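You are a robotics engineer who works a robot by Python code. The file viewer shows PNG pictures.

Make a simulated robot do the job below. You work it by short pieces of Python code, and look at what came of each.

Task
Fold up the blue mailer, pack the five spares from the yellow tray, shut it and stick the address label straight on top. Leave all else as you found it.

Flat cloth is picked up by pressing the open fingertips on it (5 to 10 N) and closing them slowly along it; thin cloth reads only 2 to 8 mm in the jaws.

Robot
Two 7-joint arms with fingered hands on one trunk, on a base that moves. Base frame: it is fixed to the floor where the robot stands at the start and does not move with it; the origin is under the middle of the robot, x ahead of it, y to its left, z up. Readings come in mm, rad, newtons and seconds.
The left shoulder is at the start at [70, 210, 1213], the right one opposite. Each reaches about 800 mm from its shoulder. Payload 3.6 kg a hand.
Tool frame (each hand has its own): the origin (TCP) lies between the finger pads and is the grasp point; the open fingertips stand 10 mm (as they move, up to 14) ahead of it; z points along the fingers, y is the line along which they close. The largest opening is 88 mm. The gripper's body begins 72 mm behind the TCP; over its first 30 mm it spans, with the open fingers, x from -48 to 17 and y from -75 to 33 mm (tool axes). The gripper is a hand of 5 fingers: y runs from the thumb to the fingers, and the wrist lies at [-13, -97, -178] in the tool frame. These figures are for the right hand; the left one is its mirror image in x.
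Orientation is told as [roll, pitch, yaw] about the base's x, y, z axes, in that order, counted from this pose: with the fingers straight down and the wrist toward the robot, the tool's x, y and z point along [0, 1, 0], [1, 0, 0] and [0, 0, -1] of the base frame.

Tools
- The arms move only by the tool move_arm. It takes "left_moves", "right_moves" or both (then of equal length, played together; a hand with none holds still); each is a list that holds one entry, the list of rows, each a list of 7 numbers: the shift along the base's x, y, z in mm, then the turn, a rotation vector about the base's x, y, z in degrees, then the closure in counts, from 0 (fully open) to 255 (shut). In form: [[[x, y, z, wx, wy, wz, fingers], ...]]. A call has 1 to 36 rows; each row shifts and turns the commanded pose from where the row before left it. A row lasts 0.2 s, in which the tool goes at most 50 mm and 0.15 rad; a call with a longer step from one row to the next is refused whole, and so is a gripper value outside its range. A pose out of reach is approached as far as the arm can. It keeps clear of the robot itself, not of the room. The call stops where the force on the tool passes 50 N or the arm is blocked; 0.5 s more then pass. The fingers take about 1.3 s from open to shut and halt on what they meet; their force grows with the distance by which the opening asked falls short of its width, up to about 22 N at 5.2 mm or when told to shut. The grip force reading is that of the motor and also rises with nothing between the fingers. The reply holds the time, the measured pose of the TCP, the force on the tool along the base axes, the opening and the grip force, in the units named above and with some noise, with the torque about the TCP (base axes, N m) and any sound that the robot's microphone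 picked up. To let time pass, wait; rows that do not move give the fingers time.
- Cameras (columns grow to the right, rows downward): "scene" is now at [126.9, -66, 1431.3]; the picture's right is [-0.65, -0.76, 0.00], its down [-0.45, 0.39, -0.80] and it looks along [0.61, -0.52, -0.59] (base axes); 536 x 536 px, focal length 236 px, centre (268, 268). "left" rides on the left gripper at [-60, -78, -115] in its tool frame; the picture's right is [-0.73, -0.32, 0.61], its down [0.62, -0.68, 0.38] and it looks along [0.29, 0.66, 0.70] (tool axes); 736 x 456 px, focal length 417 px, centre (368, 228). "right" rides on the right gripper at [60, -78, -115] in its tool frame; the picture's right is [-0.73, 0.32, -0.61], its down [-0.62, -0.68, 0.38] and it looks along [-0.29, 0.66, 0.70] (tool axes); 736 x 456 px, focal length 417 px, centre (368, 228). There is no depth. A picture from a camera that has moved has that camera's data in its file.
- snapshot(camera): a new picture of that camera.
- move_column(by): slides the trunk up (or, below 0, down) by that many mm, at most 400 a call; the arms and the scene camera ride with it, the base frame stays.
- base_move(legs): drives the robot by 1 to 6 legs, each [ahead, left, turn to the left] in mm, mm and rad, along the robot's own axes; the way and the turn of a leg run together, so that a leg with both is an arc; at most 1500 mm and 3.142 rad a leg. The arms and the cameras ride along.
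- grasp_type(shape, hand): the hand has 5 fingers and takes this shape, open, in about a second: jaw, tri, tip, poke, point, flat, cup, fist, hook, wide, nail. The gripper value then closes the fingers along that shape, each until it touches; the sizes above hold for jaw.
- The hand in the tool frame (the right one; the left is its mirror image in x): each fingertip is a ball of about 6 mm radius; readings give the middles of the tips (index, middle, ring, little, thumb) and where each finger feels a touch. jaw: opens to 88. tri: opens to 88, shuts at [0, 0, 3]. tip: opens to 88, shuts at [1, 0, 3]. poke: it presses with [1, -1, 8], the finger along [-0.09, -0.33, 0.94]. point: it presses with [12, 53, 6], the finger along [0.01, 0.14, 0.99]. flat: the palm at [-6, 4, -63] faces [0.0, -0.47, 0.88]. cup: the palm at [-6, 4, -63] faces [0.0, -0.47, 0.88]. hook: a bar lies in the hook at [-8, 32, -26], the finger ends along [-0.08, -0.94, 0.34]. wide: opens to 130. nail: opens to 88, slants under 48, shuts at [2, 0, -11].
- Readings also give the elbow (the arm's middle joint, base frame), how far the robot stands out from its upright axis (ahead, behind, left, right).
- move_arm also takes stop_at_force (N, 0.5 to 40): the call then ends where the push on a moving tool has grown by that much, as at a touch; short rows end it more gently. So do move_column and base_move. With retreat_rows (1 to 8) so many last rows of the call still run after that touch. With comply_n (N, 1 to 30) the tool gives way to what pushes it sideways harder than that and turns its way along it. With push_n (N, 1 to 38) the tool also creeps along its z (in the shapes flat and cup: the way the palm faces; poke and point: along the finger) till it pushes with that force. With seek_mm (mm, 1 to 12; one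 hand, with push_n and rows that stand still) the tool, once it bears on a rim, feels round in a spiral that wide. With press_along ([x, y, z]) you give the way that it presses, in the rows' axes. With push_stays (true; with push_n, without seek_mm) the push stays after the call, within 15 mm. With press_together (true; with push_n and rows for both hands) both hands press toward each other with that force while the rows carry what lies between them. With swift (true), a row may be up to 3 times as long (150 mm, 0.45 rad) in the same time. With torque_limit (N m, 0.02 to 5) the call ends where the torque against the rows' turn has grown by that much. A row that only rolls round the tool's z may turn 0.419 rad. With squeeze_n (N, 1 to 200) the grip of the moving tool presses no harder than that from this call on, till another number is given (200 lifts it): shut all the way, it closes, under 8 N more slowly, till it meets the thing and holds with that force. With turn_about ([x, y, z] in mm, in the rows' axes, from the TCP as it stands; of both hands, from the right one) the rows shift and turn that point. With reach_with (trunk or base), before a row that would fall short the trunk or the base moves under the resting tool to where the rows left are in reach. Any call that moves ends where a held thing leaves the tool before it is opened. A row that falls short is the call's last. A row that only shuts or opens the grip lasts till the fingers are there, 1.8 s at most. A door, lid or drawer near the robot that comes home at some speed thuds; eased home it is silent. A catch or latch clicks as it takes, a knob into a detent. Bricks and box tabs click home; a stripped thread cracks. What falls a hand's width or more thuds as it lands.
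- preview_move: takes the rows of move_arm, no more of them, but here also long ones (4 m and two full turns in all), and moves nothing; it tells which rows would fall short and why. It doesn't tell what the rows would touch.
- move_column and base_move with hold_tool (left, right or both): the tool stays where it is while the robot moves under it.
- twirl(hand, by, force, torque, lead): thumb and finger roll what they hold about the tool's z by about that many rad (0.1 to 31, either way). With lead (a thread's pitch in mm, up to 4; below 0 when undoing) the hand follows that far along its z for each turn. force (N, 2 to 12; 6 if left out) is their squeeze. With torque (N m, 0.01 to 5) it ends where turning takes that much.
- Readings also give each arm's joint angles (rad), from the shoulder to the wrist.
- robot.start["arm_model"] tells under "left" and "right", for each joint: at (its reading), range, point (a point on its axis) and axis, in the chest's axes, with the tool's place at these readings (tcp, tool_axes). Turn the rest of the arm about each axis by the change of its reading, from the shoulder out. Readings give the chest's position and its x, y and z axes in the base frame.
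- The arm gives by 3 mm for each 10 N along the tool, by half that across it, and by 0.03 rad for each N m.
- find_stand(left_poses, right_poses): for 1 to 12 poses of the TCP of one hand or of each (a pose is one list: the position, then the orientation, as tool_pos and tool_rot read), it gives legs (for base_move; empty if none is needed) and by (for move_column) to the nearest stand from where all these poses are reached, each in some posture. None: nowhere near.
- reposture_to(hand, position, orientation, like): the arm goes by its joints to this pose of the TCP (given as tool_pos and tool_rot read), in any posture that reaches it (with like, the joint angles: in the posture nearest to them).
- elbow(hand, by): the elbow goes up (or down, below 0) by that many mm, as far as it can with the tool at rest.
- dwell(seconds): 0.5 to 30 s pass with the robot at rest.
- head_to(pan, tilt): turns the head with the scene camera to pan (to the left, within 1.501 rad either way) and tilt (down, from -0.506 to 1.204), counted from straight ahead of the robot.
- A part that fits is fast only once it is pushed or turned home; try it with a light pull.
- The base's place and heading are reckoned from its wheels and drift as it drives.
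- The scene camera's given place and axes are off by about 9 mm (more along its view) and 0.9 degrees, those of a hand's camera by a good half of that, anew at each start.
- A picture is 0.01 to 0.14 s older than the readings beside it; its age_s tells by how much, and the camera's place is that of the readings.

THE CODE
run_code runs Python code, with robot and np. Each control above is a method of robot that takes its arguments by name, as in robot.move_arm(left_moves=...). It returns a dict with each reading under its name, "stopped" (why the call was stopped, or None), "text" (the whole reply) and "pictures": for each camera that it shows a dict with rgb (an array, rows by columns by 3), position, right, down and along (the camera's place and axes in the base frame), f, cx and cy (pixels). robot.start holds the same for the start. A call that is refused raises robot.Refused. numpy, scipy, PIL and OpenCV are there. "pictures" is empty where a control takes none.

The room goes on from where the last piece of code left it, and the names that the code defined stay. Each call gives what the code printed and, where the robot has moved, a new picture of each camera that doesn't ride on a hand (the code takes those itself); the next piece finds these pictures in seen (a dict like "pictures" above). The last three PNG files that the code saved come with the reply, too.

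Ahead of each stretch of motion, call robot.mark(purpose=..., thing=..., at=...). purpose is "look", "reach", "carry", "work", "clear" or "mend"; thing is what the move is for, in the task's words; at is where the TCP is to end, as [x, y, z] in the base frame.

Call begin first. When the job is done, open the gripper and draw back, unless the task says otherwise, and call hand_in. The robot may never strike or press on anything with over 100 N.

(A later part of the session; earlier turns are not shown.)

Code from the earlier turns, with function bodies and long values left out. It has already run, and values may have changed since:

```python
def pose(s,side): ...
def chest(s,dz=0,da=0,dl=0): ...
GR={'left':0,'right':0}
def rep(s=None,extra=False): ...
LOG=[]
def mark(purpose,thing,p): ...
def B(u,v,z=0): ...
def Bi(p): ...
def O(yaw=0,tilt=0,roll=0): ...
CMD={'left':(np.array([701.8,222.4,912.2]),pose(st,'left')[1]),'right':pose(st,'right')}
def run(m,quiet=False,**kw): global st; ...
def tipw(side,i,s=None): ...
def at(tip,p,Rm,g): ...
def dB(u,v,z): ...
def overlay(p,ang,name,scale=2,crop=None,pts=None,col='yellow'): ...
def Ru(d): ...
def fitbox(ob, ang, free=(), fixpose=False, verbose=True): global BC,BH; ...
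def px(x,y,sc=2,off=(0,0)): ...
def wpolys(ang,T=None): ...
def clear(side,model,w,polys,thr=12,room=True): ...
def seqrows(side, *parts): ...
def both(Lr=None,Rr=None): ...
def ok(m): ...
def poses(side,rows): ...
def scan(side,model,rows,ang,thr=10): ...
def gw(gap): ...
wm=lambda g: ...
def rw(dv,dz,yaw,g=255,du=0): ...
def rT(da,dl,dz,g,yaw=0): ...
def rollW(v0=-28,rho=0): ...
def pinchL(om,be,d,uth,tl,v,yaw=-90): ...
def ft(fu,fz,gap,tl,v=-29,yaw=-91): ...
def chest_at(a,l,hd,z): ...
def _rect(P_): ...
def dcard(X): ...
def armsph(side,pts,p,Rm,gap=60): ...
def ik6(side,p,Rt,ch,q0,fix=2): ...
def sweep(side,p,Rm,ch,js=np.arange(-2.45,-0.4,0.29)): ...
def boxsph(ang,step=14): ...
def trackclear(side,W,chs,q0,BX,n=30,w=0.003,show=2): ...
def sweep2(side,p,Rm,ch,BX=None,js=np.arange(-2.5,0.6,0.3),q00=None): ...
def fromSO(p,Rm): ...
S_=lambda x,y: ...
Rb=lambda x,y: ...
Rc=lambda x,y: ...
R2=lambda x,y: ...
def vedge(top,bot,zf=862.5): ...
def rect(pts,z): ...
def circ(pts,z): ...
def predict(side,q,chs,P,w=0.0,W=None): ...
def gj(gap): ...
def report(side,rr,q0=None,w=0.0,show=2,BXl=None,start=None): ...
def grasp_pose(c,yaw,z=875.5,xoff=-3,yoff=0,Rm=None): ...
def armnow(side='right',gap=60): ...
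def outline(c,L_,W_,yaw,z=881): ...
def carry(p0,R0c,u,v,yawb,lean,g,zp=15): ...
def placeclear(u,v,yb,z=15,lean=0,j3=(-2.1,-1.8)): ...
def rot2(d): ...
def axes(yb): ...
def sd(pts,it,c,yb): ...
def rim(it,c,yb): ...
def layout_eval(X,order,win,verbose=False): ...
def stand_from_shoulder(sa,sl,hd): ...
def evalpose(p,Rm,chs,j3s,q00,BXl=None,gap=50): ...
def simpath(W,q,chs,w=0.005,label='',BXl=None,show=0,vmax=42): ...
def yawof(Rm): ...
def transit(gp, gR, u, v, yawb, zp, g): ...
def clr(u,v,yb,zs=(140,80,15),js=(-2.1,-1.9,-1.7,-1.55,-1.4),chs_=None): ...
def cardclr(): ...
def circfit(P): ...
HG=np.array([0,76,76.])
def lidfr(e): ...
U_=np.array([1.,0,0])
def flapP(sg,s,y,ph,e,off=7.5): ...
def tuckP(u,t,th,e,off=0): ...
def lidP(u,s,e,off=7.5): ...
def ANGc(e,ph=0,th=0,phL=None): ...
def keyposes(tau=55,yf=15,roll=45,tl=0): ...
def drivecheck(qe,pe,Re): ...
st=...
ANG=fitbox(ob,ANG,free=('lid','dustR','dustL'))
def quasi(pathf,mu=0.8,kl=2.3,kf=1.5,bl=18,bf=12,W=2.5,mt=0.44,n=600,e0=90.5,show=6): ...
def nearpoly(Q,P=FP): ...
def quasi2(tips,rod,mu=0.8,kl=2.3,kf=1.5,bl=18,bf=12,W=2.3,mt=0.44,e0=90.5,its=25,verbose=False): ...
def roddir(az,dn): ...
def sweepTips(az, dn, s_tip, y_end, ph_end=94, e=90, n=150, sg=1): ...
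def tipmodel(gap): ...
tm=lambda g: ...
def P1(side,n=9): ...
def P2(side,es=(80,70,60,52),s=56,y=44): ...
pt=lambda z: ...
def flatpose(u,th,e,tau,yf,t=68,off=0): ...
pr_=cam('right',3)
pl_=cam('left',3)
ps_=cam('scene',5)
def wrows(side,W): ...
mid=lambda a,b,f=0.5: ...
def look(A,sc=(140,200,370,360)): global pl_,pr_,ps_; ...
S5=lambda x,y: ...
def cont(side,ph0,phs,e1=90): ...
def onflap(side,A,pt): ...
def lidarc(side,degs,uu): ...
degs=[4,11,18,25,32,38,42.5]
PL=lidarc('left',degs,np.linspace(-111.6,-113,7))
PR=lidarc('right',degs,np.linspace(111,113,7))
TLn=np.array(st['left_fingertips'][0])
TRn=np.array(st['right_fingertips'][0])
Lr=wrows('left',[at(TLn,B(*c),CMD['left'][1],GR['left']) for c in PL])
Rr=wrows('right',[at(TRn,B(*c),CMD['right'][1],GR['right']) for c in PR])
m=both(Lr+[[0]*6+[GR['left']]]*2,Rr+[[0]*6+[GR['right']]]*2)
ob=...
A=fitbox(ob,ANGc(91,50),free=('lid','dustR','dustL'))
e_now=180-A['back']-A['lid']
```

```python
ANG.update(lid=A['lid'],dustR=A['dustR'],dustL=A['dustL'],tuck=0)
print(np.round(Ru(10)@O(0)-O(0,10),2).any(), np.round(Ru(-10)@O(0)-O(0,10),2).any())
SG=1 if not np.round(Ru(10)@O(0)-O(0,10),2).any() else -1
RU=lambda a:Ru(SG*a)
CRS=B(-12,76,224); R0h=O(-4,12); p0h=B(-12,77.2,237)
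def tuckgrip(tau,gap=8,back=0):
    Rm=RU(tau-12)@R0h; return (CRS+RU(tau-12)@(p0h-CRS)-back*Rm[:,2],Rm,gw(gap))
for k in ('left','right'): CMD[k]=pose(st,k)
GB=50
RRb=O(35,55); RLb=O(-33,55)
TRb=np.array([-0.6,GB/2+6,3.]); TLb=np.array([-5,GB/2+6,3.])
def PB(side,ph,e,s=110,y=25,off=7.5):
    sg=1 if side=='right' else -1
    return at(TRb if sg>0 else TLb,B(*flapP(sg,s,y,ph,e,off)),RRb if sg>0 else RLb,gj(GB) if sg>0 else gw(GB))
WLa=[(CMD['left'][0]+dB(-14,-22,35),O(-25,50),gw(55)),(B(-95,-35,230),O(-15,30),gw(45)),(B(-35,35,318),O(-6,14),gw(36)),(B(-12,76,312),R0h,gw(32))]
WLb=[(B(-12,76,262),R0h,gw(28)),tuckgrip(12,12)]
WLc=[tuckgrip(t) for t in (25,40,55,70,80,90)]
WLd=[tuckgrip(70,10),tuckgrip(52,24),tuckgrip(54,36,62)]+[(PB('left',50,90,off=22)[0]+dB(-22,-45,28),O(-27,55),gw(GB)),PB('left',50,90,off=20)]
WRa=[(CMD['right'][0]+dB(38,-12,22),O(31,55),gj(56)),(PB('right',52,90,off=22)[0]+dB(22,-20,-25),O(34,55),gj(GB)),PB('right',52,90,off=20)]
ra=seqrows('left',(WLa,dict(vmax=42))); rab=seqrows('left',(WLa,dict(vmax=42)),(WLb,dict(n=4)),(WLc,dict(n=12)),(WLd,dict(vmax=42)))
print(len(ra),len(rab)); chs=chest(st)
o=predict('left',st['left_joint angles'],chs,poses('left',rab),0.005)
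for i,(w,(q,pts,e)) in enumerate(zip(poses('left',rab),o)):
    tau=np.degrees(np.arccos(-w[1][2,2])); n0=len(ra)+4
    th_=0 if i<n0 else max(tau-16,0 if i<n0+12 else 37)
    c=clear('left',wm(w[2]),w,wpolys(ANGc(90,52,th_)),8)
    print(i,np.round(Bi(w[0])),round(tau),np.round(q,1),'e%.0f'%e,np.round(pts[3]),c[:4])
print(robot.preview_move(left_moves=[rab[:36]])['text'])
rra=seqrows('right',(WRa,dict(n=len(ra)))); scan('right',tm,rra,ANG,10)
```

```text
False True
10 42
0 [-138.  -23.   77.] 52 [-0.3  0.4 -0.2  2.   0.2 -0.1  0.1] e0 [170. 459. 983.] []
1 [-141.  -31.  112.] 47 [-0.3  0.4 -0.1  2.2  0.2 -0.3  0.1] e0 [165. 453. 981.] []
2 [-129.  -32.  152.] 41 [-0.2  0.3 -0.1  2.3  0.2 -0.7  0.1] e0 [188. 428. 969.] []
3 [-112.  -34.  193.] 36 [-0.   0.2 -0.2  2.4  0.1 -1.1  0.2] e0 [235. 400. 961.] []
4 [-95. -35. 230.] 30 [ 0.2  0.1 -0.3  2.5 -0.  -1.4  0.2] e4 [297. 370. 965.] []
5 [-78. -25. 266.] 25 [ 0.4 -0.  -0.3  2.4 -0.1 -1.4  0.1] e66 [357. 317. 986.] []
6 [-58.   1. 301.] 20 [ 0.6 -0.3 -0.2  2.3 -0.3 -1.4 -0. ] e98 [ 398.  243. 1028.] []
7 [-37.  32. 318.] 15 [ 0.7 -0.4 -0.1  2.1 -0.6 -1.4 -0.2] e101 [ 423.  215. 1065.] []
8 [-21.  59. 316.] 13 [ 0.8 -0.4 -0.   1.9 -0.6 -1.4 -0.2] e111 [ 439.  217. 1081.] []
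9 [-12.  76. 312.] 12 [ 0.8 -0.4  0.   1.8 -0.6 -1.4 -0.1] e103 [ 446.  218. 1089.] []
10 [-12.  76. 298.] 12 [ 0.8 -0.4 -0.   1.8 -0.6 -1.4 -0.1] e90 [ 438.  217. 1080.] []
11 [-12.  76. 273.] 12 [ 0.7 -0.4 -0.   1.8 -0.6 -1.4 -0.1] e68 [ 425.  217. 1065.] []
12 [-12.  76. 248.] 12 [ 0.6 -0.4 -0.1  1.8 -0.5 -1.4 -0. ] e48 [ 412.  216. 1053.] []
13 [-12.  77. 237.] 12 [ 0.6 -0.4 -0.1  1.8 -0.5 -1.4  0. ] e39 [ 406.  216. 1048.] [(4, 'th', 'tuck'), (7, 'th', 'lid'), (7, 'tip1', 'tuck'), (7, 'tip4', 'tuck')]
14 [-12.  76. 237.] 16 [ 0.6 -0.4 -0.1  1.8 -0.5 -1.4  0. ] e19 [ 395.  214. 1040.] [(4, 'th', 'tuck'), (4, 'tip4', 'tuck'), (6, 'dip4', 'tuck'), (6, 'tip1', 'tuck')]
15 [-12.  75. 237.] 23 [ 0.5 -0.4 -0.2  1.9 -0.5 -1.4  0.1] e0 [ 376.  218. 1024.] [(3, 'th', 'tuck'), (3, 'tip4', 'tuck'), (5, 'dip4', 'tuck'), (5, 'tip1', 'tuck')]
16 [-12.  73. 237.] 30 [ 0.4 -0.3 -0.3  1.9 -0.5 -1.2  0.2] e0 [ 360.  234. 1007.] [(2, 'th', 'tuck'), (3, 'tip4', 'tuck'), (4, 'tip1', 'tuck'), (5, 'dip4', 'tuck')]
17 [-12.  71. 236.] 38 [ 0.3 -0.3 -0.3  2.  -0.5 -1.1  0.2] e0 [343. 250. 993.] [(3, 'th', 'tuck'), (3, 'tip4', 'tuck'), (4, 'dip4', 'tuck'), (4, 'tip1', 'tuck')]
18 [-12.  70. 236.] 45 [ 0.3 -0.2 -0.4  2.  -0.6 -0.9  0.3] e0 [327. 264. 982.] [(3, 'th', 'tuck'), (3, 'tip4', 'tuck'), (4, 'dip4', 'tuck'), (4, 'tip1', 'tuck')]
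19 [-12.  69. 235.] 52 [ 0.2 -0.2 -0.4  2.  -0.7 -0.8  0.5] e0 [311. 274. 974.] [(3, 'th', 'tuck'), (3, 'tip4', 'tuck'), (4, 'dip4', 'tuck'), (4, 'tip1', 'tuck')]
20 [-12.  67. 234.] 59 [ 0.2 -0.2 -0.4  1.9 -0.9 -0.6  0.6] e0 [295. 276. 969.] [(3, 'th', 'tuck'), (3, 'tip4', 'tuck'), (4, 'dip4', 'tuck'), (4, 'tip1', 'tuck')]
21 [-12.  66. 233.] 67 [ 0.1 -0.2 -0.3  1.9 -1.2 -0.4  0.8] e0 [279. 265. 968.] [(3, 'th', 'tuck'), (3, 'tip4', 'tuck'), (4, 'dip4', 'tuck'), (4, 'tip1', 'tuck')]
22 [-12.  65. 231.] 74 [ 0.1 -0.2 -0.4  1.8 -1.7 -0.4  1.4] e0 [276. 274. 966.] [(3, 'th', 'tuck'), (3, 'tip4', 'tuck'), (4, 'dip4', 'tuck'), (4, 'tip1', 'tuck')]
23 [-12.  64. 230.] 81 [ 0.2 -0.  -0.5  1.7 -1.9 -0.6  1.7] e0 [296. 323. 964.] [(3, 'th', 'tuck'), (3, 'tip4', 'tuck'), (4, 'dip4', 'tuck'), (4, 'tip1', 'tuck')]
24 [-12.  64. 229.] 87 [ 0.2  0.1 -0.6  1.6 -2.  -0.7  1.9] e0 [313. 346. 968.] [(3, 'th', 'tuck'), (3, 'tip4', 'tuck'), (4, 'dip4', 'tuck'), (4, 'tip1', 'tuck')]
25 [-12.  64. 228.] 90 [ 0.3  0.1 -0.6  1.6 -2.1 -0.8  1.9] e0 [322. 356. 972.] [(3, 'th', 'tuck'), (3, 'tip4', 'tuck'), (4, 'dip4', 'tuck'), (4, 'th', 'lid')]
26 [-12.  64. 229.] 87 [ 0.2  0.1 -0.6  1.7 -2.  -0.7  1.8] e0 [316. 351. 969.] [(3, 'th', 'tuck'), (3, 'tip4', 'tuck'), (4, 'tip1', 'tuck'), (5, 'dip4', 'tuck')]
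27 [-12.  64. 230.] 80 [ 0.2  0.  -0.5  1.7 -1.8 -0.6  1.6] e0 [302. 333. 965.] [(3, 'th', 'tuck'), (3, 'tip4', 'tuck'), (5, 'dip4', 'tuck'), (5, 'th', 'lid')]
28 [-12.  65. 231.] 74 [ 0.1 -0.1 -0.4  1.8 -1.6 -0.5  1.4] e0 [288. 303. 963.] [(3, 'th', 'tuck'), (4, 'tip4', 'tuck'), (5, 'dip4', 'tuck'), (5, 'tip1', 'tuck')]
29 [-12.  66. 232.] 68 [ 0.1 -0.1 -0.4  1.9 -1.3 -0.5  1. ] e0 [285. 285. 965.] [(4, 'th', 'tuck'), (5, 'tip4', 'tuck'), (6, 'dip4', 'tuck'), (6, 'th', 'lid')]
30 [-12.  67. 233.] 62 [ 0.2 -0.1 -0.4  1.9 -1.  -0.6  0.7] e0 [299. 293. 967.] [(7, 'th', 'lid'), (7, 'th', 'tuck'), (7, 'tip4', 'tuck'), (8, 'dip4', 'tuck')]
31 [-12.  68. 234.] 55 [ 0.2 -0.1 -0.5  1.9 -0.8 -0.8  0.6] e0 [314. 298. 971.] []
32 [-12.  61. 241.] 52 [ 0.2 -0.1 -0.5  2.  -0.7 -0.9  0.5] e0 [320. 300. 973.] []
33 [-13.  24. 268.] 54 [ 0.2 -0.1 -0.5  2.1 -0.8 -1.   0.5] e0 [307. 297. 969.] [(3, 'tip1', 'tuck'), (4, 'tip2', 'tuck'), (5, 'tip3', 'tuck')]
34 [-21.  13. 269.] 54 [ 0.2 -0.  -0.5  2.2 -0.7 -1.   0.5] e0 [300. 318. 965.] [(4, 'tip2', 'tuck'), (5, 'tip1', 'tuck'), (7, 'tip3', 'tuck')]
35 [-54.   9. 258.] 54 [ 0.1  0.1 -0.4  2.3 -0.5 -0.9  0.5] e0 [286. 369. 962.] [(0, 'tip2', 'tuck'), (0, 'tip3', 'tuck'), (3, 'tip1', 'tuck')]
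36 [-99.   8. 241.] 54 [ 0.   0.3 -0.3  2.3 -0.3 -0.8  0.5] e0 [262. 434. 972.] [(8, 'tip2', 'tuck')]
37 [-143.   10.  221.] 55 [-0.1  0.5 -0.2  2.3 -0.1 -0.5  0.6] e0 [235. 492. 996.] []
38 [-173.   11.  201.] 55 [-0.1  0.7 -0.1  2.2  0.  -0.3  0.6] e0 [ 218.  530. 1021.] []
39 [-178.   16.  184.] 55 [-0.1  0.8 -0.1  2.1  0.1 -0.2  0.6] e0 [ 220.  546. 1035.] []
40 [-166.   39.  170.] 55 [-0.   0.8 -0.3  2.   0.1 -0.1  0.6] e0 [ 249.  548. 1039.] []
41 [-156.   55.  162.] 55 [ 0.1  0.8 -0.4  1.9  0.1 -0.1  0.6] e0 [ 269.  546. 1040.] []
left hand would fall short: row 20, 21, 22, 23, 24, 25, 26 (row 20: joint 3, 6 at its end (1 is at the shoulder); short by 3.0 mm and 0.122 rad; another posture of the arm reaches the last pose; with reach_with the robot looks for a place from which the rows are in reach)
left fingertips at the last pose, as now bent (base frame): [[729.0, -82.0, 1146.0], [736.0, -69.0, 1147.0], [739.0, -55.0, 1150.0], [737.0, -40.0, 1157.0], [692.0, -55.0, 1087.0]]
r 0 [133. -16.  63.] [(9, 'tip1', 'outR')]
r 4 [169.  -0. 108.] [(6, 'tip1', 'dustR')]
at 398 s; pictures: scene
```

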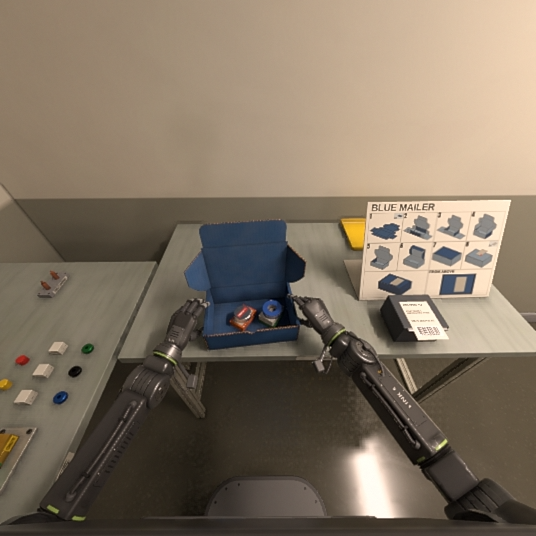

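```python
def swv(side,p,Rm,ch,seeds,js=np.arange(-2.5,0.9,0.3)):
    res={}
    for sd in seeds:
        for j in js:
            q0=np.array(sd,float); q0[2]=j; q0[0]=0.1-0.7*min(j,0)
            q,e,mg,pts=ik6(side,p,Rm,ch,q0)
            if e<5e-3: res.setdefault(('+' if q[5]>0 else '-'),{})[round(j,1)]=(q,mg,pts[3])
    return res
seeds=[[0.5,0.5,-1,1.9,0.3,-1,0.8],[0.5,0.5,-1,1.9,-1.5,-1,1.8],[0.5,0.5,-1,1.9,1.5,0.8,-1.0],[0.5,0.5,-1,1.9,-2.3,-1,2.6]]
for dz in (0,80):
  ch_=chest(st,dz=dz); print('trunk',dz)
  for nm,w in [('top',(B(-12,76,312),R0h))]+[(t,tuckgrip(t)[:2]) for t in (12,30,50,70,90)]:
    r=swv('left',w[0],w[1],ch_,seeds)
    for br,dct in r.items(): print('  ',nm,br,' '.join('%.1f(%.1f,%.1f|j2 %.1f)'%(j,v[0][4],v[0][5],v[0][1]) for j,v in sorted(dct.items())))
```

```text
trunk 0
   top - -2.5(1.3,-0.7|j2 0.2) -2.2(1.2,-1.0|j2 0.4) -1.9(1.0,-1.2|j2 0.5) -1.6(0.9,-1.4|j2 0.5)
   12 - -2.5(1.1,-0.8|j2 0.2) -2.2(1.0,-1.0|j2 0.4) -1.9(0.8,-1.2|j2 0.5) -1.6(0.7,-1.4|j2 0.5)
   30 - -2.5(0.6,-1.1|j2 0.1) -2.2(0.5,-1.3|j2 0.4) -1.9(0.4,-1.4|j2 0.5) -0.4(-0.4,-1.3|j2 -0.1)
   30 + -0.4(2.7,1.3|j2 -0.1)
   50 - -1.0(-0.6,-1.3|j2 0.4) -0.7(-0.7,-1.1|j2 0.2) -0.4(-0.7,-0.8|j2 -0.2)
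   50 + -1.0(2.6,1.3|j2 0.4) -0.7(2.5,1.1|j2 0.2) -0.4(2.4,0.8|j2 -0.2)
   70 - -1.3(-1.0,-1.3|j2 0.5) -1.0(-1.1,-1.1|j2 0.4) -0.7(-1.3,-0.8|j2 0.2) -0.4(-1.4,-0.4|j2 -0.1)
   70 + -1.3(2.2,1.3|j2 0.5) -1.0(2.0,1.1|j2 0.4) -0.7(1.9,0.8|j2 0.2) -0.4(1.7,0.4|j2 -0.1)
   90 - -1.3(-1.5,-1.3|j2 0.4) -1.0(-1.7,-1.1|j2 0.3) -0.7(-2.0,-0.8|j2 0.2) -0.4(-2.5,-0.6|j2 -0.1)
   90 + -1.3(1.6,1.3|j2 0.4) -1.0(1.4,1.1|j2 0.3) -0.7(1.1,0.8|j2 0.2) -0.4(0.7,0.6|j2 -0.1) -0.1(-0.1,0.5|j2 -0.4)
trunk 80
   top - -2.5(1.0,-0.8|j2 0.2) -2.2(0.9,-1.0|j2 0.4) -1.9(0.8,-1.2|j2 0.5) -1.6(0.7,-1.4|j2 0.5)
   12 - -2.5(0.8,-0.8|j2 0.2) -2.2(0.7,-1.0|j2 0.3) -1.9(0.6,-1.2|j2 0.5) -1.6(0.5,-1.3|j2 0.5) -1.3(0.4,-1.4|j2 0.5)
   30 - -2.5(0.4,-1.2|j2 0.1) -2.2(0.3,-1.3|j2 0.4) -1.9(0.2,-1.4|j2 0.5) -1.6(0.0,-1.4|j2 0.5) -1.3(-0.1,-1.4|j2 0.5) -1.0(-0.2,-1.3|j2 0.4) -0.7(-0.4,-1.3|j2 0.2) -0.4(-0.5,-1.1|j2 -0.1)
   30 + -0.7(2.8,1.3|j2 0.2) -0.4(2.7,1.1|j2 -0.1)
   50 - -1.3(-0.6,-1.3|j2 0.5) -1.0(-0.8,-1.2|j2 0.4) -0.7(-0.9,-0.9|j2 0.2) -0.4(-0.9,-0.6|j2 -0.1)
   50 + -1.3(2.5,1.3|j2 0.5) -1.0(2.4,1.2|j2 0.4) -0.7(2.3,0.9|j2 0.2) -0.4(2.3,0.6|j2 -0.1)
   70 - -1.3(-1.2,-1.3|j2 0.4) -1.0(-1.4,-1.0|j2 0.3) -0.7(-1.6,-0.8|j2 0.2) -0.4(-1.9,-0.5|j2 -0.1)
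   70 + -1.3(2.0,1.3|j2 0.4) -1.0(1.8,1.0|j2 0.3) -0.7(1.6,0.8|j2 0.2) -0.4(1.2,0.5|j2 -0.1)
   90 - -1.3(-1.7,-1.4|j2 0.3) -1.0(-1.9,-1.2|j2 0.2) -0.7(-2.2,-1.0|j2 0.1) -0.4(-2.7,-0.8|j2 -0.1)
   90 + -1.3(1.5,1.4|j2 0.3) -1.0(1.2,1.2|j2 0.2) -0.7(0.9,1.0|j2 0.1) -0.4(0.5,0.8|j2 -0.1) -0.1(-0.0,0.8|j2 -0.3)
at 398 s; pictures: none, as the robot has not moved
```

```python
for dz in (110,138):
  ch_=chest(st,dz=dz); print('trunk',dz)
  for nm,w in [('top',(B(-12,76,312),R0h)),('side',(B(-140,76,245),R0h))]+[(t,tuckgrip(t)[:2]) for t in (12,22,32,50,70,90)]:
    r=swv('left',w[0],w[1],ch_,seeds[:2],js=np.arange(-2.0,0.1,0.2))
    for br,dct in r.items(): print('  ',nm,br,' '.join('%.1f(%.2f|%.1f)'%(j,v[0][5],v[0][1]) for j,v in sorted(dct.items())))
for side,uu in (('left',-45),):
  ch_=chest(st,dz=138)
  for t in (12,32,90):
    w=tuckgrip(t); r=swv('left',w[0]+dB(uu+12,0,0),w[1],ch_,seeds[:2],js=np.arange(-2.0,0.1,0.2))
    for br,dct in r.items(): print('  u',uu,t,br,' '.join('%.1f(%.2f|%.1f)'%(j,v[0][5],v[0][1]) for j,v in sorted(dct.items())))
```

```text
trunk 110
   top - -2.0(-1.15|0.4) -1.8(-1.25|0.5) -1.6(-1.35|0.5)
   side - -2.0(-1.00|0.8) -1.8(-1.06|0.9) -1.6(-1.11|0.9) -1.4(-1.16|0.9) -1.2(-1.21|0.8) -1.0(-1.26|0.8) -0.8(-1.30|0.7) -0.6(-1.35|0.6) -0.4(-1.39|0.4) -0.2(-1.41|0.2) -0.0(-1.40|-0.1)
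   12 - -2.0(-1.12|0.4) -1.8(-1.21|0.5) -1.6(-1.27|0.5) -1.4(-1.33|0.5) -1.2(-1.38|0.4) -1.0(-1.41|0.4) -0.4(-1.39|-0.1) -0.2(-1.31|-0.3)
   22 - -2.0(-1.24|0.4) -1.8(-1.29|0.5) -1.6(-1.32|0.5) -1.4(-1.34|0.5) -1.2(-1.35|0.4) -1.0(-1.35|0.4) -0.8(-1.32|0.3) -0.6(-1.28|0.1) -0.4(-1.20|-0.1) -0.2(-1.09|-0.3)
   32 - -2.0(-1.36|0.4) -1.8(-1.37|0.5) -1.6(-1.36|0.5) -1.4(-1.34|0.5) -1.2(-1.31|0.4) -1.0(-1.26|0.4) -0.8(-1.19|0.3) -0.6(-1.10|0.1) -0.4(-0.98|-0.1) -0.2(-0.84|-0.3)
   50 - -1.6(-1.40|0.5) -1.4(-1.32|0.5) -1.2(-1.22|0.4) -1.0(-1.10|0.4) -0.8(-0.96|0.2) -0.6(-0.79|0.1) -0.4(-0.59|-0.1) -0.2(-0.38|-0.3)
   70 - -1.4(-1.32|0.4) -1.2(-1.18|0.4) -1.0(-1.04|0.3) -0.8(-0.87|0.2) -0.6(-0.70|0.1) -0.4(-0.52|-0.1) -0.2(-0.37|-0.3)
   90 - -1.2(-1.35|0.2) -1.0(-1.23|0.2) -0.8(-1.12|0.1) -0.6(-1.03|0.0) -0.4(-0.95|-0.1)
   90 + -0.0(0.91|-0.3)
trunk 138
   top - -2.0(-1.14|0.4) -1.8(-1.24|0.5) -1.6(-1.32|0.5) -1.4(-1.40|0.5)
   side - -2.0(-0.98|0.8) -1.8(-1.03|0.8) -1.6(-1.08|0.9) -1.4(-1.12|0.8) -1.2(-1.16|0.8) -1.0(-1.20|0.8) -0.8(-1.24|0.7) -0.6(-1.28|0.6) -0.4(-1.31|0.4) -0.2(-1.33|0.2) -0.0(-1.31|-0.1)
   12 - -2.0(-1.11|0.4) -1.8(-1.18|0.5) -1.6(-1.24|0.5) -1.4(-1.29|0.5) -1.2(-1.33|0.4) -1.0(-1.35|0.4) -0.8(-1.36|0.3) -0.6(-1.35|0.1) -0.4(-1.31|-0.1) -0.2(-1.23|-0.3)
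   22 - -2.0(-1.23|0.4) -1.8(-1.26|0.5) -1.6(-1.29|0.5) -1.4(-1.30|0.5) -1.2(-1.30|0.4) -1.0(-1.28|0.4) -0.8(-1.25|0.3) -0.6(-1.20|0.1) -0.4(-1.12|-0.1) -0.2(-1.01|-0.3)
   32 - -2.0(-1.35|0.4) -1.8(-1.34|0.5) -1.6(-1.33|0.5) -1.4(-1.30|0.5) -1.2(-1.26|0.4) -1.0(-1.20|0.4) -0.8(-1.12|0.3) -0.6(-1.03|0.1) -0.4(-0.90|-0.1) -0.2(-0.76|-0.3)
   50 - -1.6(-1.37|0.5) -1.4(-1.28|0.4) -1.2(-1.17|0.4) -1.0(-1.05|0.3) -0.8(-0.91|0.2) -0.6(-0.74|0.1) -0.4(-0.54|-0.1) -0.2(-0.33|-0.3)
   70 - -1.4(-1.31|0.4) -1.2(-1.18|0.3) -1.0(-1.04|0.3) -0.8(-0.88|0.2) -0.6(-0.72|0.1) -0.4(-0.57|-0.1) -0.2(-0.46|-0.3)
   90 - -1.2(-1.39|0.2) -1.0(-1.29|0.1) -0.8(-1.20|0.1) -0.6(-1.12|-0.0) -0.4(-1.06|-0.1)
   90 + -0.0(1.02|-0.3)
  u -45 12 - -2.0(-1.09|0.5) -1.8(-1.15|0.6) -1.6(-1.21|0.6) -1.4(-1.25|0.6) -1.2(-1.29|0.5) -1.0(-1.32|0.5) -0.8(-1.34|0.4) -0.6(-1.35|0.2) -0.4(-1.32|0.0) -0.2(-1.27|-0.2) -0.0(-1.19|-0.4)
  u -45 32 - -2.0(-1.32|0.5) -1.8(-1.31|0.6) -1.6(-1.29|0.6) -1.4(-1.26|0.6) -1.2(-1.23|0.5) -1.0(-1.18|0.5) -0.8(-1.11|0.4) -0.6(-1.03|0.2) -0.4(-0.92|0.0) -0.2(-0.80|-0.2)
  u -45 90 - -1.2(-1.38|0.3) -1.0(-1.28|0.2) -0.8(-1.18|0.2) -0.6(-1.09|0.1) -0.4(-1.03|-0.0)
  u -45 90 + -0.0(0.98|-0.3)
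at 398 s; pictures: none, as the robot has not moved
```

```python
Lr=seqrows('left',([(CMD['left'][0]+dB(-22,-24,8),O(-26,55),gw(50))],dict(n=2)))
Rr=seqrows('right',([(CMD['right'][0]+dB(45,-14,3),O(32,55),gj(GB))],dict(n=2)))
for side,rr,mod in (('left',Lr,wm),('right',Rr,tm)):
    pe,Re,g=poses(side,rr)[-1]
    print(side,[clear(side,mod(g),(pe+[0,0,z],Re),wpolys(ANG),14)[:2] for z in range(0,140,20)])
m=both(Lr,Rr)
if ok(m):
    mark('mend','mailer: tuck flap',tuckgrip(12)[0])
    run(m,quiet=True); print(st['stopped'])
    st=robot.move_column(by=137); LOG.append(st); rep()
    for k in ('left','right'): CMD[k]=(pose(st,k)[0],CMD[k][1]); print(Bi(CMD[k][0]))
look(ANG,(140,215,370,375))
```

```text
left [[], [], [], [], [], [], []]
right [[], [], [], [], [], [], []]
2 rows: every row is in reach
None
t 401.2 stopped: None
  left [ 625.   311.  1065.6] yaw -19.2 tilt 55.0 roll 0.2 F [-0.5  0.4  0.3] gap 50.2 gf 0.1 q [-0.33, 0.46, -0.17, 1.96, 0.14, 0.08, 0.23]
  right [ 672.4   -4.  1057.3] yaw 39.2 tilt 55.2 roll 0.1 F [0.5 1.  0.4] gap 49.7 gf 0.0 q [0.0, 0.52, -0.35, 1.68, -0.74, 0.34, 1.22]
  > stops so far: 1, the hardest at 52 N
[-150.   -32.7  205.6]
[168.5 -25.6 197.3]
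at 401 s; pictures: scene, r.png, l.png, s.png
```

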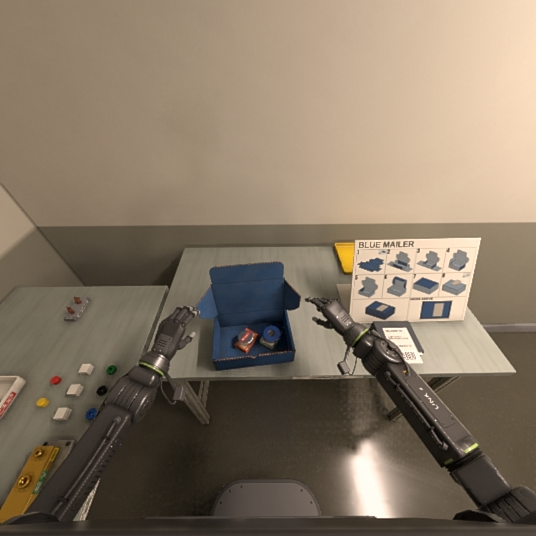

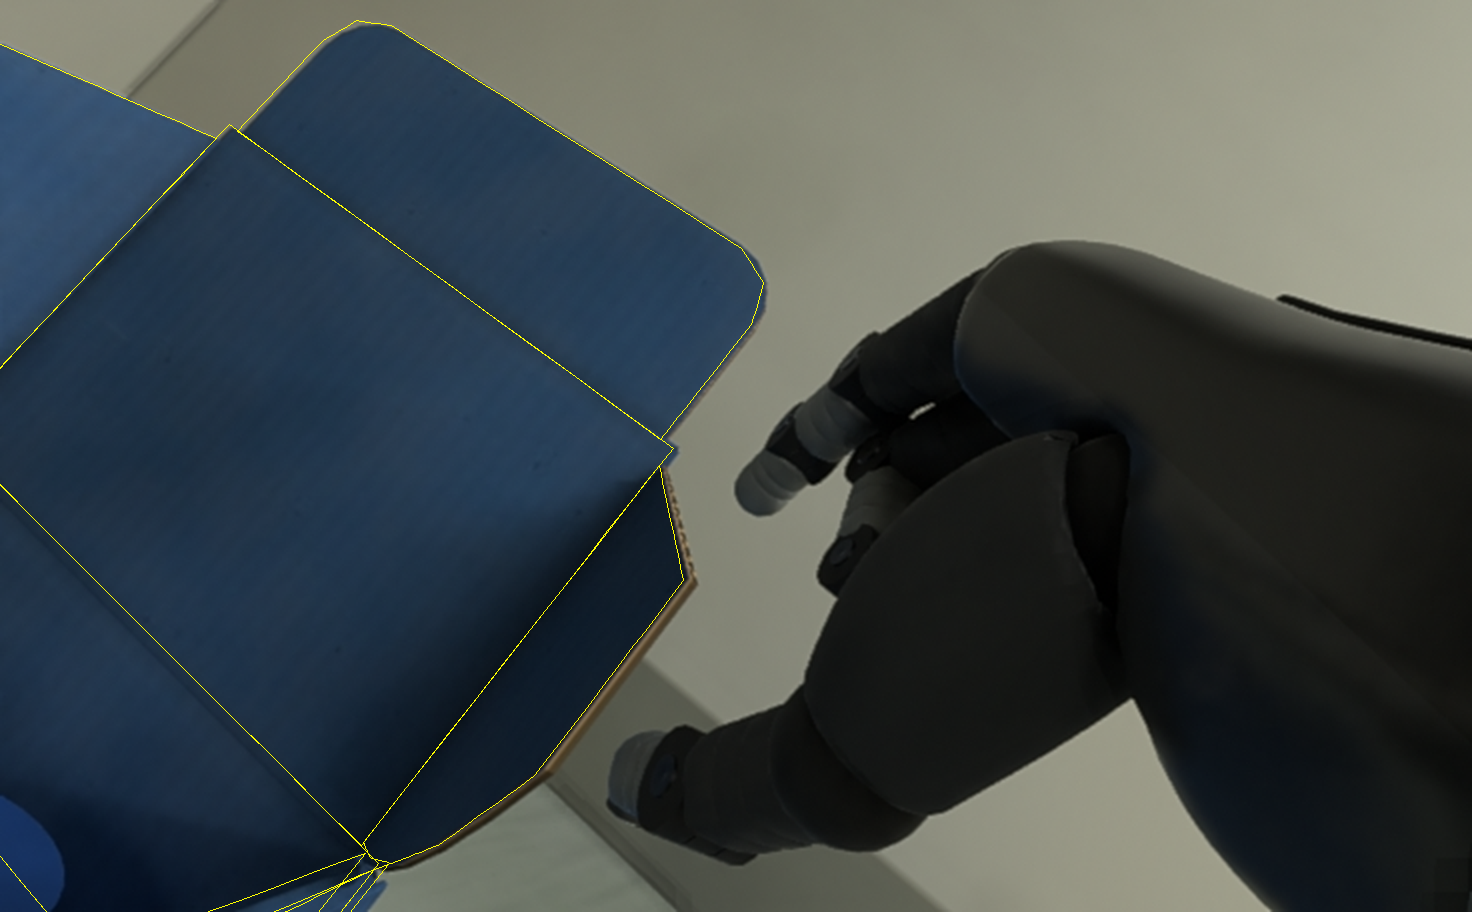

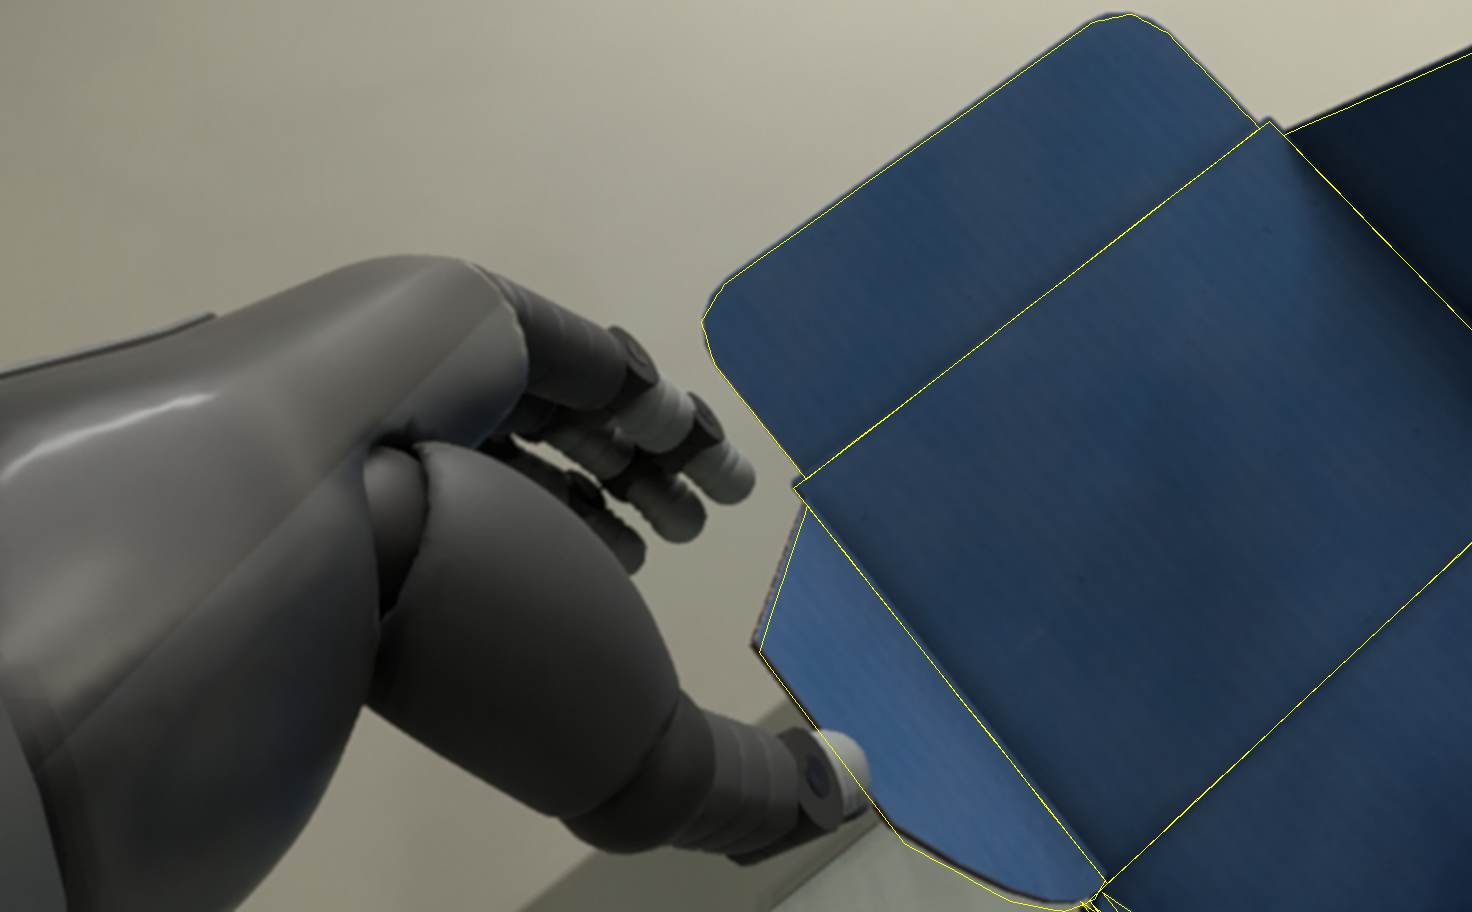

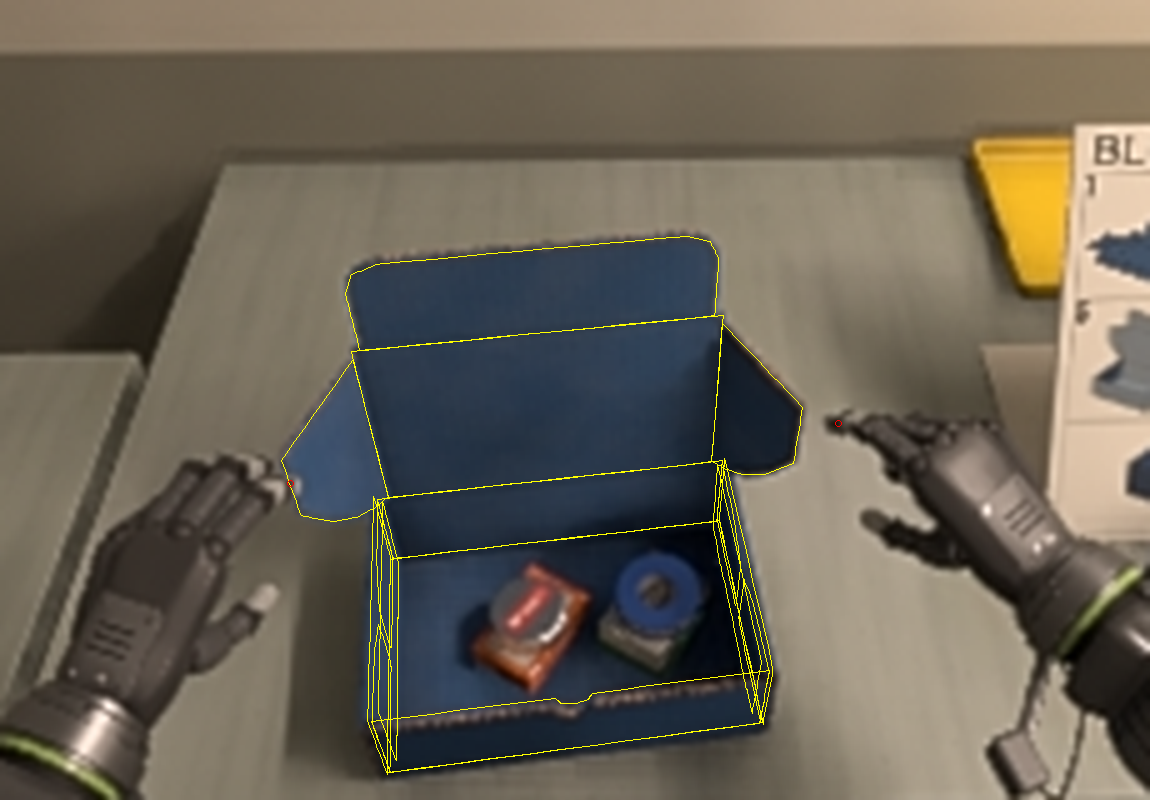

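```python
CRS=B(-15,76,224); R0h=O(-4,13); p0h=B(-15,77.5,238)
def tuckgrip(tau,gap=8,back=0):
    Rm=RU(tau-13)@R0h; return (CRS+RU(tau-13)@(p0h-CRS)-back*Rm[:,2],Rm,gw(gap))
WLa=[(B(-152,15,240),O(-16,36),gw(46)),(B(-146,66,252),O(-6,17),gw(42)),(B(-118,76,252),R0h,gw(38)),(B(-55,77,246),R0h,gw(28)),tuckgrip(13,14)]
WLc=[tuckgrip(t) for t in (25,40,55,70,80,90)]
WLd=[tuckgrip(70,10),tuckgrip(52,24),tuckgrip(54,40,75)]+[(B(-120,-12,250),O(-20,55),gw(GB)),(PB('left',50,90,off=22)[0]+dB(-22,-35,20),O(-30,55),gw(GB)),PB('left',50,90,off=20)]
ra=seqrows('left',(WLa,dict(vmax=36))); rab=seqrows('left',(WLa,dict(vmax=36)),(WLc,dict(n=12)),(WLd,dict(vmax=42)))
print(len(ra),len(rab)); chs=chest(st)
o=predict('left',st['left_joint angles'],chs,poses('left',rab),0.005)
for i,(w,(q,pts,e)) in enumerate(zip(poses('left',rab),o)):
    tau=np.degrees(np.arccos(-w[1][2,2])); n0=len(ra)
    th_=0 if i<n0 else max(tau-16,0 if i<n0+12 else 38)
    c=clear('left',wm(w[2]),w,wpolys(ANGc(90,52,th_)),9)
    print(i,np.round(Bi(w[0])),round(tau),np.round(q,1),'e%.0f'%e,np.round(pts[3]),c[:3])
print(robot.preview_move(left_moves=[rab[:36]])['text'])
```

```text
10 38
0 [-151.  -23.  215.] 51 [-0.3  0.4 -0.2  2.   0.1 -0.1  0.2] e0 [ 166.  462. 1121.] []
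1 [-153.   -5.  229.] 44 [-0.2  0.4 -0.1  2.1  0.1 -0.4  0.2] e0 [ 187.  452. 1114.] []
2 [-152.   13.  239.] 37 [-0.1  0.4 -0.1  2.1  0.1 -0.7  0.2] e0 [ 219.  439. 1107.] []
3 [-150.   32.  246.] 30 [ 0.   0.3 -0.2  2.1  0.1 -0.9  0.3] e0 [ 257.  425. 1105.] []
4 [-148.   51.  251.] 23 [ 0.2  0.3 -0.2  2.   0.1 -1.1  0.3] e0 [ 299.  411. 1109.] []
5 [-142.   70.  252.] 16 [ 0.3  0.2 -0.2  1.9  0.  -1.3  0.3] e0 [ 337.  397. 1119.] []
6 [-101.   77.  251.] 13 [ 0.4  0.1 -0.3  1.8 -0.1 -1.3  0.4] e0 [ 361.  367. 1126.] []
7 [-62.  77. 247.] 13 [ 0.4  0.1 -0.3  1.8 -0.2 -1.3  0.4] e0 [ 368.  343. 1128.] []
8 [-32.  77. 242.] 13 [ 0.4 -0.  -0.4  1.7 -0.2 -1.3  0.5] e0 [ 373.  325. 1131.] [(8, 'th', 'tuck')]
9 [-15.  77. 238.] 13 [ 0.4 -0.  -0.4  1.7 -0.2 -1.3  0.5] e0 [ 376.  315. 1133.] [(4, 'th', 'tuck'), (8, 'th', 'lid'), (8, 'tip4', 'tuck')]
10 [-15.  77. 238.] 17 [ 0.4 -0.  -0.4  1.7 -0.3 -1.2  0.5] e0 [ 366.  319. 1127.] [(4, 'th', 'tuck'), (5, 'tip4', 'tuck'), (7, 'dip4', 'tuck')]
11 [-15.  75. 238.] 24 [ 0.3  0.  -0.5  1.7 -0.4 -1.1  0.6] e0 [ 349.  326. 1118.] [(2, 'th', 'tuck'), (4, 'tip4', 'tuck'), (5, 'dip4', 'tuck')]
12 [-15.  73. 238.] 31 [ 0.3  0.  -0.5  1.7 -0.5 -1.   0.7] e0 [ 332.  331. 1111.] [(2, 'th', 'tuck'), (4, 'tip4', 'tuck'), (5, 'dip4', 'tuck')]
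13 [-15.  71. 237.] 38 [ 0.2  0.  -0.5  1.7 -0.7 -0.9  0.8] e0 [ 315.  334. 1105.] [(2, 'th', 'tuck'), (4, 'tip4', 'tuck'), (5, 'dip4', 'tuck')]
14 [-15.  70. 237.] 45 [ 0.2  0.  -0.5  1.7 -0.9 -0.7  0.9] e0 [ 300.  333. 1101.] [(2, 'th', 'tuck'), (4, 'tip4', 'tuck'), (5, 'dip4', 'tuck')]
15 [-15.  68. 236.] 53 [ 0.1  0.  -0.5  1.7 -1.2 -0.6  1.2] e0 [ 288.  329. 1098.] [(2, 'th', 'tuck'), (3, 'tip4', 'tuck'), (5, 'dip4', 'tuck')]
16 [-15.  67. 235.] 60 [ 0.1  0.  -0.5  1.6 -1.5 -0.6  1.5] e0 [ 286.  334. 1097.] [(2, 'th', 'tuck'), (3, 'tip4', 'tuck'), (5, 'dip4', 'tuck')]
17 [-15.  66. 233.] 67 [ 0.2  0.1 -0.6  1.5 -1.8 -0.7  1.8] e0 [ 296.  349. 1099.] [(2, 'th', 'tuck'), (3, 'tip4', 'tuck'), (5, 'dip4', 'tuck')]
18 [-15.  64. 232.] 74 [ 0.2  0.1 -0.7  1.4 -1.9 -0.9  2. ] e0 [ 310.  358. 1104.] [(2, 'th', 'tuck'), (3, 'tip4', 'tuck'), (5, 'dip4', 'tuck')]
19 [-15.  64. 231.] 81 [ 0.3  0.1 -0.8  1.3 -2.  -1.   2.1] e0 [ 326.  359. 1109.] [(2, 'th', 'tuck'), (3, 'tip4', 'tuck'), (5, 'dip4', 'tuck')]
20 [-15.  63. 229.] 87 [ 0.3  0.1 -0.8  1.1 -2.1 -1.1  2.2] e0 [ 339.  354. 1114.] [(2, 'th', 'tuck'), (3, 'tip4', 'tuck'), (5, 'dip4', 'tuck')]
21 [-15.  63. 229.] 90 [ 0.4  0.1 -0.9  1.  -2.1 -1.2  2.3] e0 [ 348.  349. 1118.] [(2, 'th', 'tuck'), (3, 'tip4', 'tuck'), (5, 'dip4', 'tuck')]
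22 [-15.  63. 229.] 86 [ 0.3  0.1 -0.9  1.1 -2.1 -1.1  2.2] e0 [ 340.  356. 1115.] [(2, 'th', 'tuck'), (4, 'tip4', 'tuck'), (5, 'dip4', 'tuck')]
23 [-15.  64. 231.] 80 [ 0.3  0.2 -0.8  1.3 -2.  -1.   2.1] e0 [ 327.  364. 1110.] [(3, 'th', 'tuck'), (4, 'tip4', 'tuck'), (5, 'dip4', 'tuck')]
24 [-15.  65. 232.] 73 [ 0.2  0.2 -0.8  1.4 -1.8 -0.9  2. ] e0 [ 315.  365. 1106.] [(3, 'th', 'tuck'), (4, 'tip4', 'tuck'), (6, 'dip4', 'tuck')]
25 [-15.  66. 233.] 67 [ 0.2  0.1 -0.7  1.5 -1.7 -0.8  1.8] e0 [ 303.  359. 1102.] [(4, 'th', 'tuck'), (6, 'tip4', 'tuck'), (7, 'dip4', 'tuck')]
26 [-15.  67. 234.] 60 [ 0.2  0.1 -0.6  1.6 -1.5 -0.7  1.5] e0 [ 295.  348. 1099.] [(7, 'th', 'tuck'), (8, 'th', 'lid'), (8, 'tip4', 'tuck')]
27 [-15.  68. 235.] 54 [ 0.2  0.1 -0.5  1.6 -1.2 -0.7  1.2] e0 [ 293.  339. 1098.] [(9, 'th', 'tuck')]
28 [-15.  54. 249.] 53 [ 0.1  0.1 -0.6  1.7 -1.1 -0.7  1.1] e0 [ 284.  340. 1097.] []
29 [-16.  16. 276.] 54 [ 0.   0.1 -0.6  1.9 -1.1 -0.8  1. ] e0 [ 259.  345. 1092.] []
30 [-26.  -2. 278.] 54 [-0.   0.2 -0.6  2.  -1.  -0.7  1. ] e0 [ 242.  371. 1092.] []
31 [-65. -11. 269.] 54 [-0.1  0.3 -0.5  2.1 -0.9 -0.6  1.1] e0 [ 223.  425. 1103.] []
32 [-108.  -13.  255.] 55 [-0.2  0.5 -0.4  2.1 -0.9 -0.4  1.2] e0 [ 203.  470. 1120.] []
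33 [-139.   -7.  237.] 55 [-0.2  0.5 -0.3  2.  -1.  -0.2  1.4] e0 [ 190.  479. 1126.] []
34 [-168.    6.  208.] 55 [-0.2  0.4 -0.1  1.9 -1.   0.1  1.4] e0 [ 187.  456. 1115.] []
35 [-180.   22.  182.] 55 [-0.2  0.3 -0.   1.7 -1.   0.4  1.3] e0 [ 205.  442. 1108.] []
36 [-169.   41.  169.] 55 [-0.1  0.3 -0.   1.6 -1.   0.4  1.3] e0 [ 231.  432. 1105.] []
37 [-156.   55.  162.] 55 [-0.   0.3 -0.   1.5 -1.   0.5  1.2] e0 [ 249.  424. 1104.] []
every row is in reach
left fingertips at the last pose, as now bent (base frame): [[768.0, 33.0, 1065.0], [777.0, 43.0, 1065.0], [786.0, 55.0, 1067.0], [789.0, 69.0, 1072.0], [745.0, 64.0, 1014.0]]
at 401 s; pictures: scene
```

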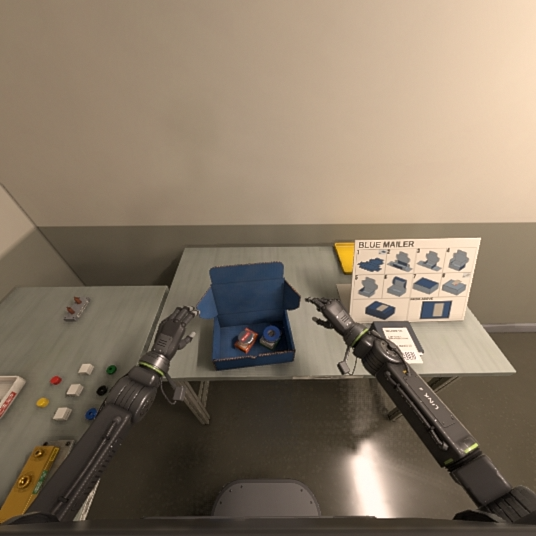

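```python
WLa=[(B(-152,15,240),O(-16,36),gw(46)),(B(-150,66,252),O(-6,17),gw(42)),(B(-128,76,253),R0h,gw(40)),(B(-60,77,243),R0h,gw(30)),tuckgrip(13,16)]
ra=seqrows('left',(WLa,dict(vmax=32)))
if ok({'left_moves':[ra]}):
    mark('reach','mailer: tuck flap',tuckgrip(13)[0])
    run({'left_moves':[ra]}); print(Bi(pose(st,'left')[0]),st['left_fingertips'],Bi(tipw('left',4)))
look(ANG,(140,215,370,375))
```

```text
11 rows: every row is in reach
  cmd-meas left [1.7 1.  0.4]
t 404.0 stopped: None
  left [ 749.8  190.1 1097.6] yaw 3.1 tilt 12.8 roll 0.1 F [-0.6 -0.2  0.3] gap 16.7 gf 0.2 q [0.55, 0.16, -0.64, 1.68, -0.1, -1.35, 0.72]
  right [ 673.4   -5.  1057.9] yaw 39.2 tilt 55.2 roll 0.1 F [-0.6 -0.3  0.6] gap 49.7 gf 0.0 q [0.0, 0.53, -0.35, 1.68, -0.74, 0.34, 1.22]
  > left joints allow a turn about the tool's z of: [2.443, -0.175]
  > stops so far: 1, the hardest at 52 N
[-14.3  75.7 237.6] [[-4.1, 12.3, 2.9], [9.1, 14.5, 3.0], [22.5, 15.6, -0.2], [36.0, 15.5, -10.6], [-0.9, -14.7, 1.6]] [-14.4  61.7 232.8]
at 404 s; pictures: scene, r.png, l.png, s.png
```

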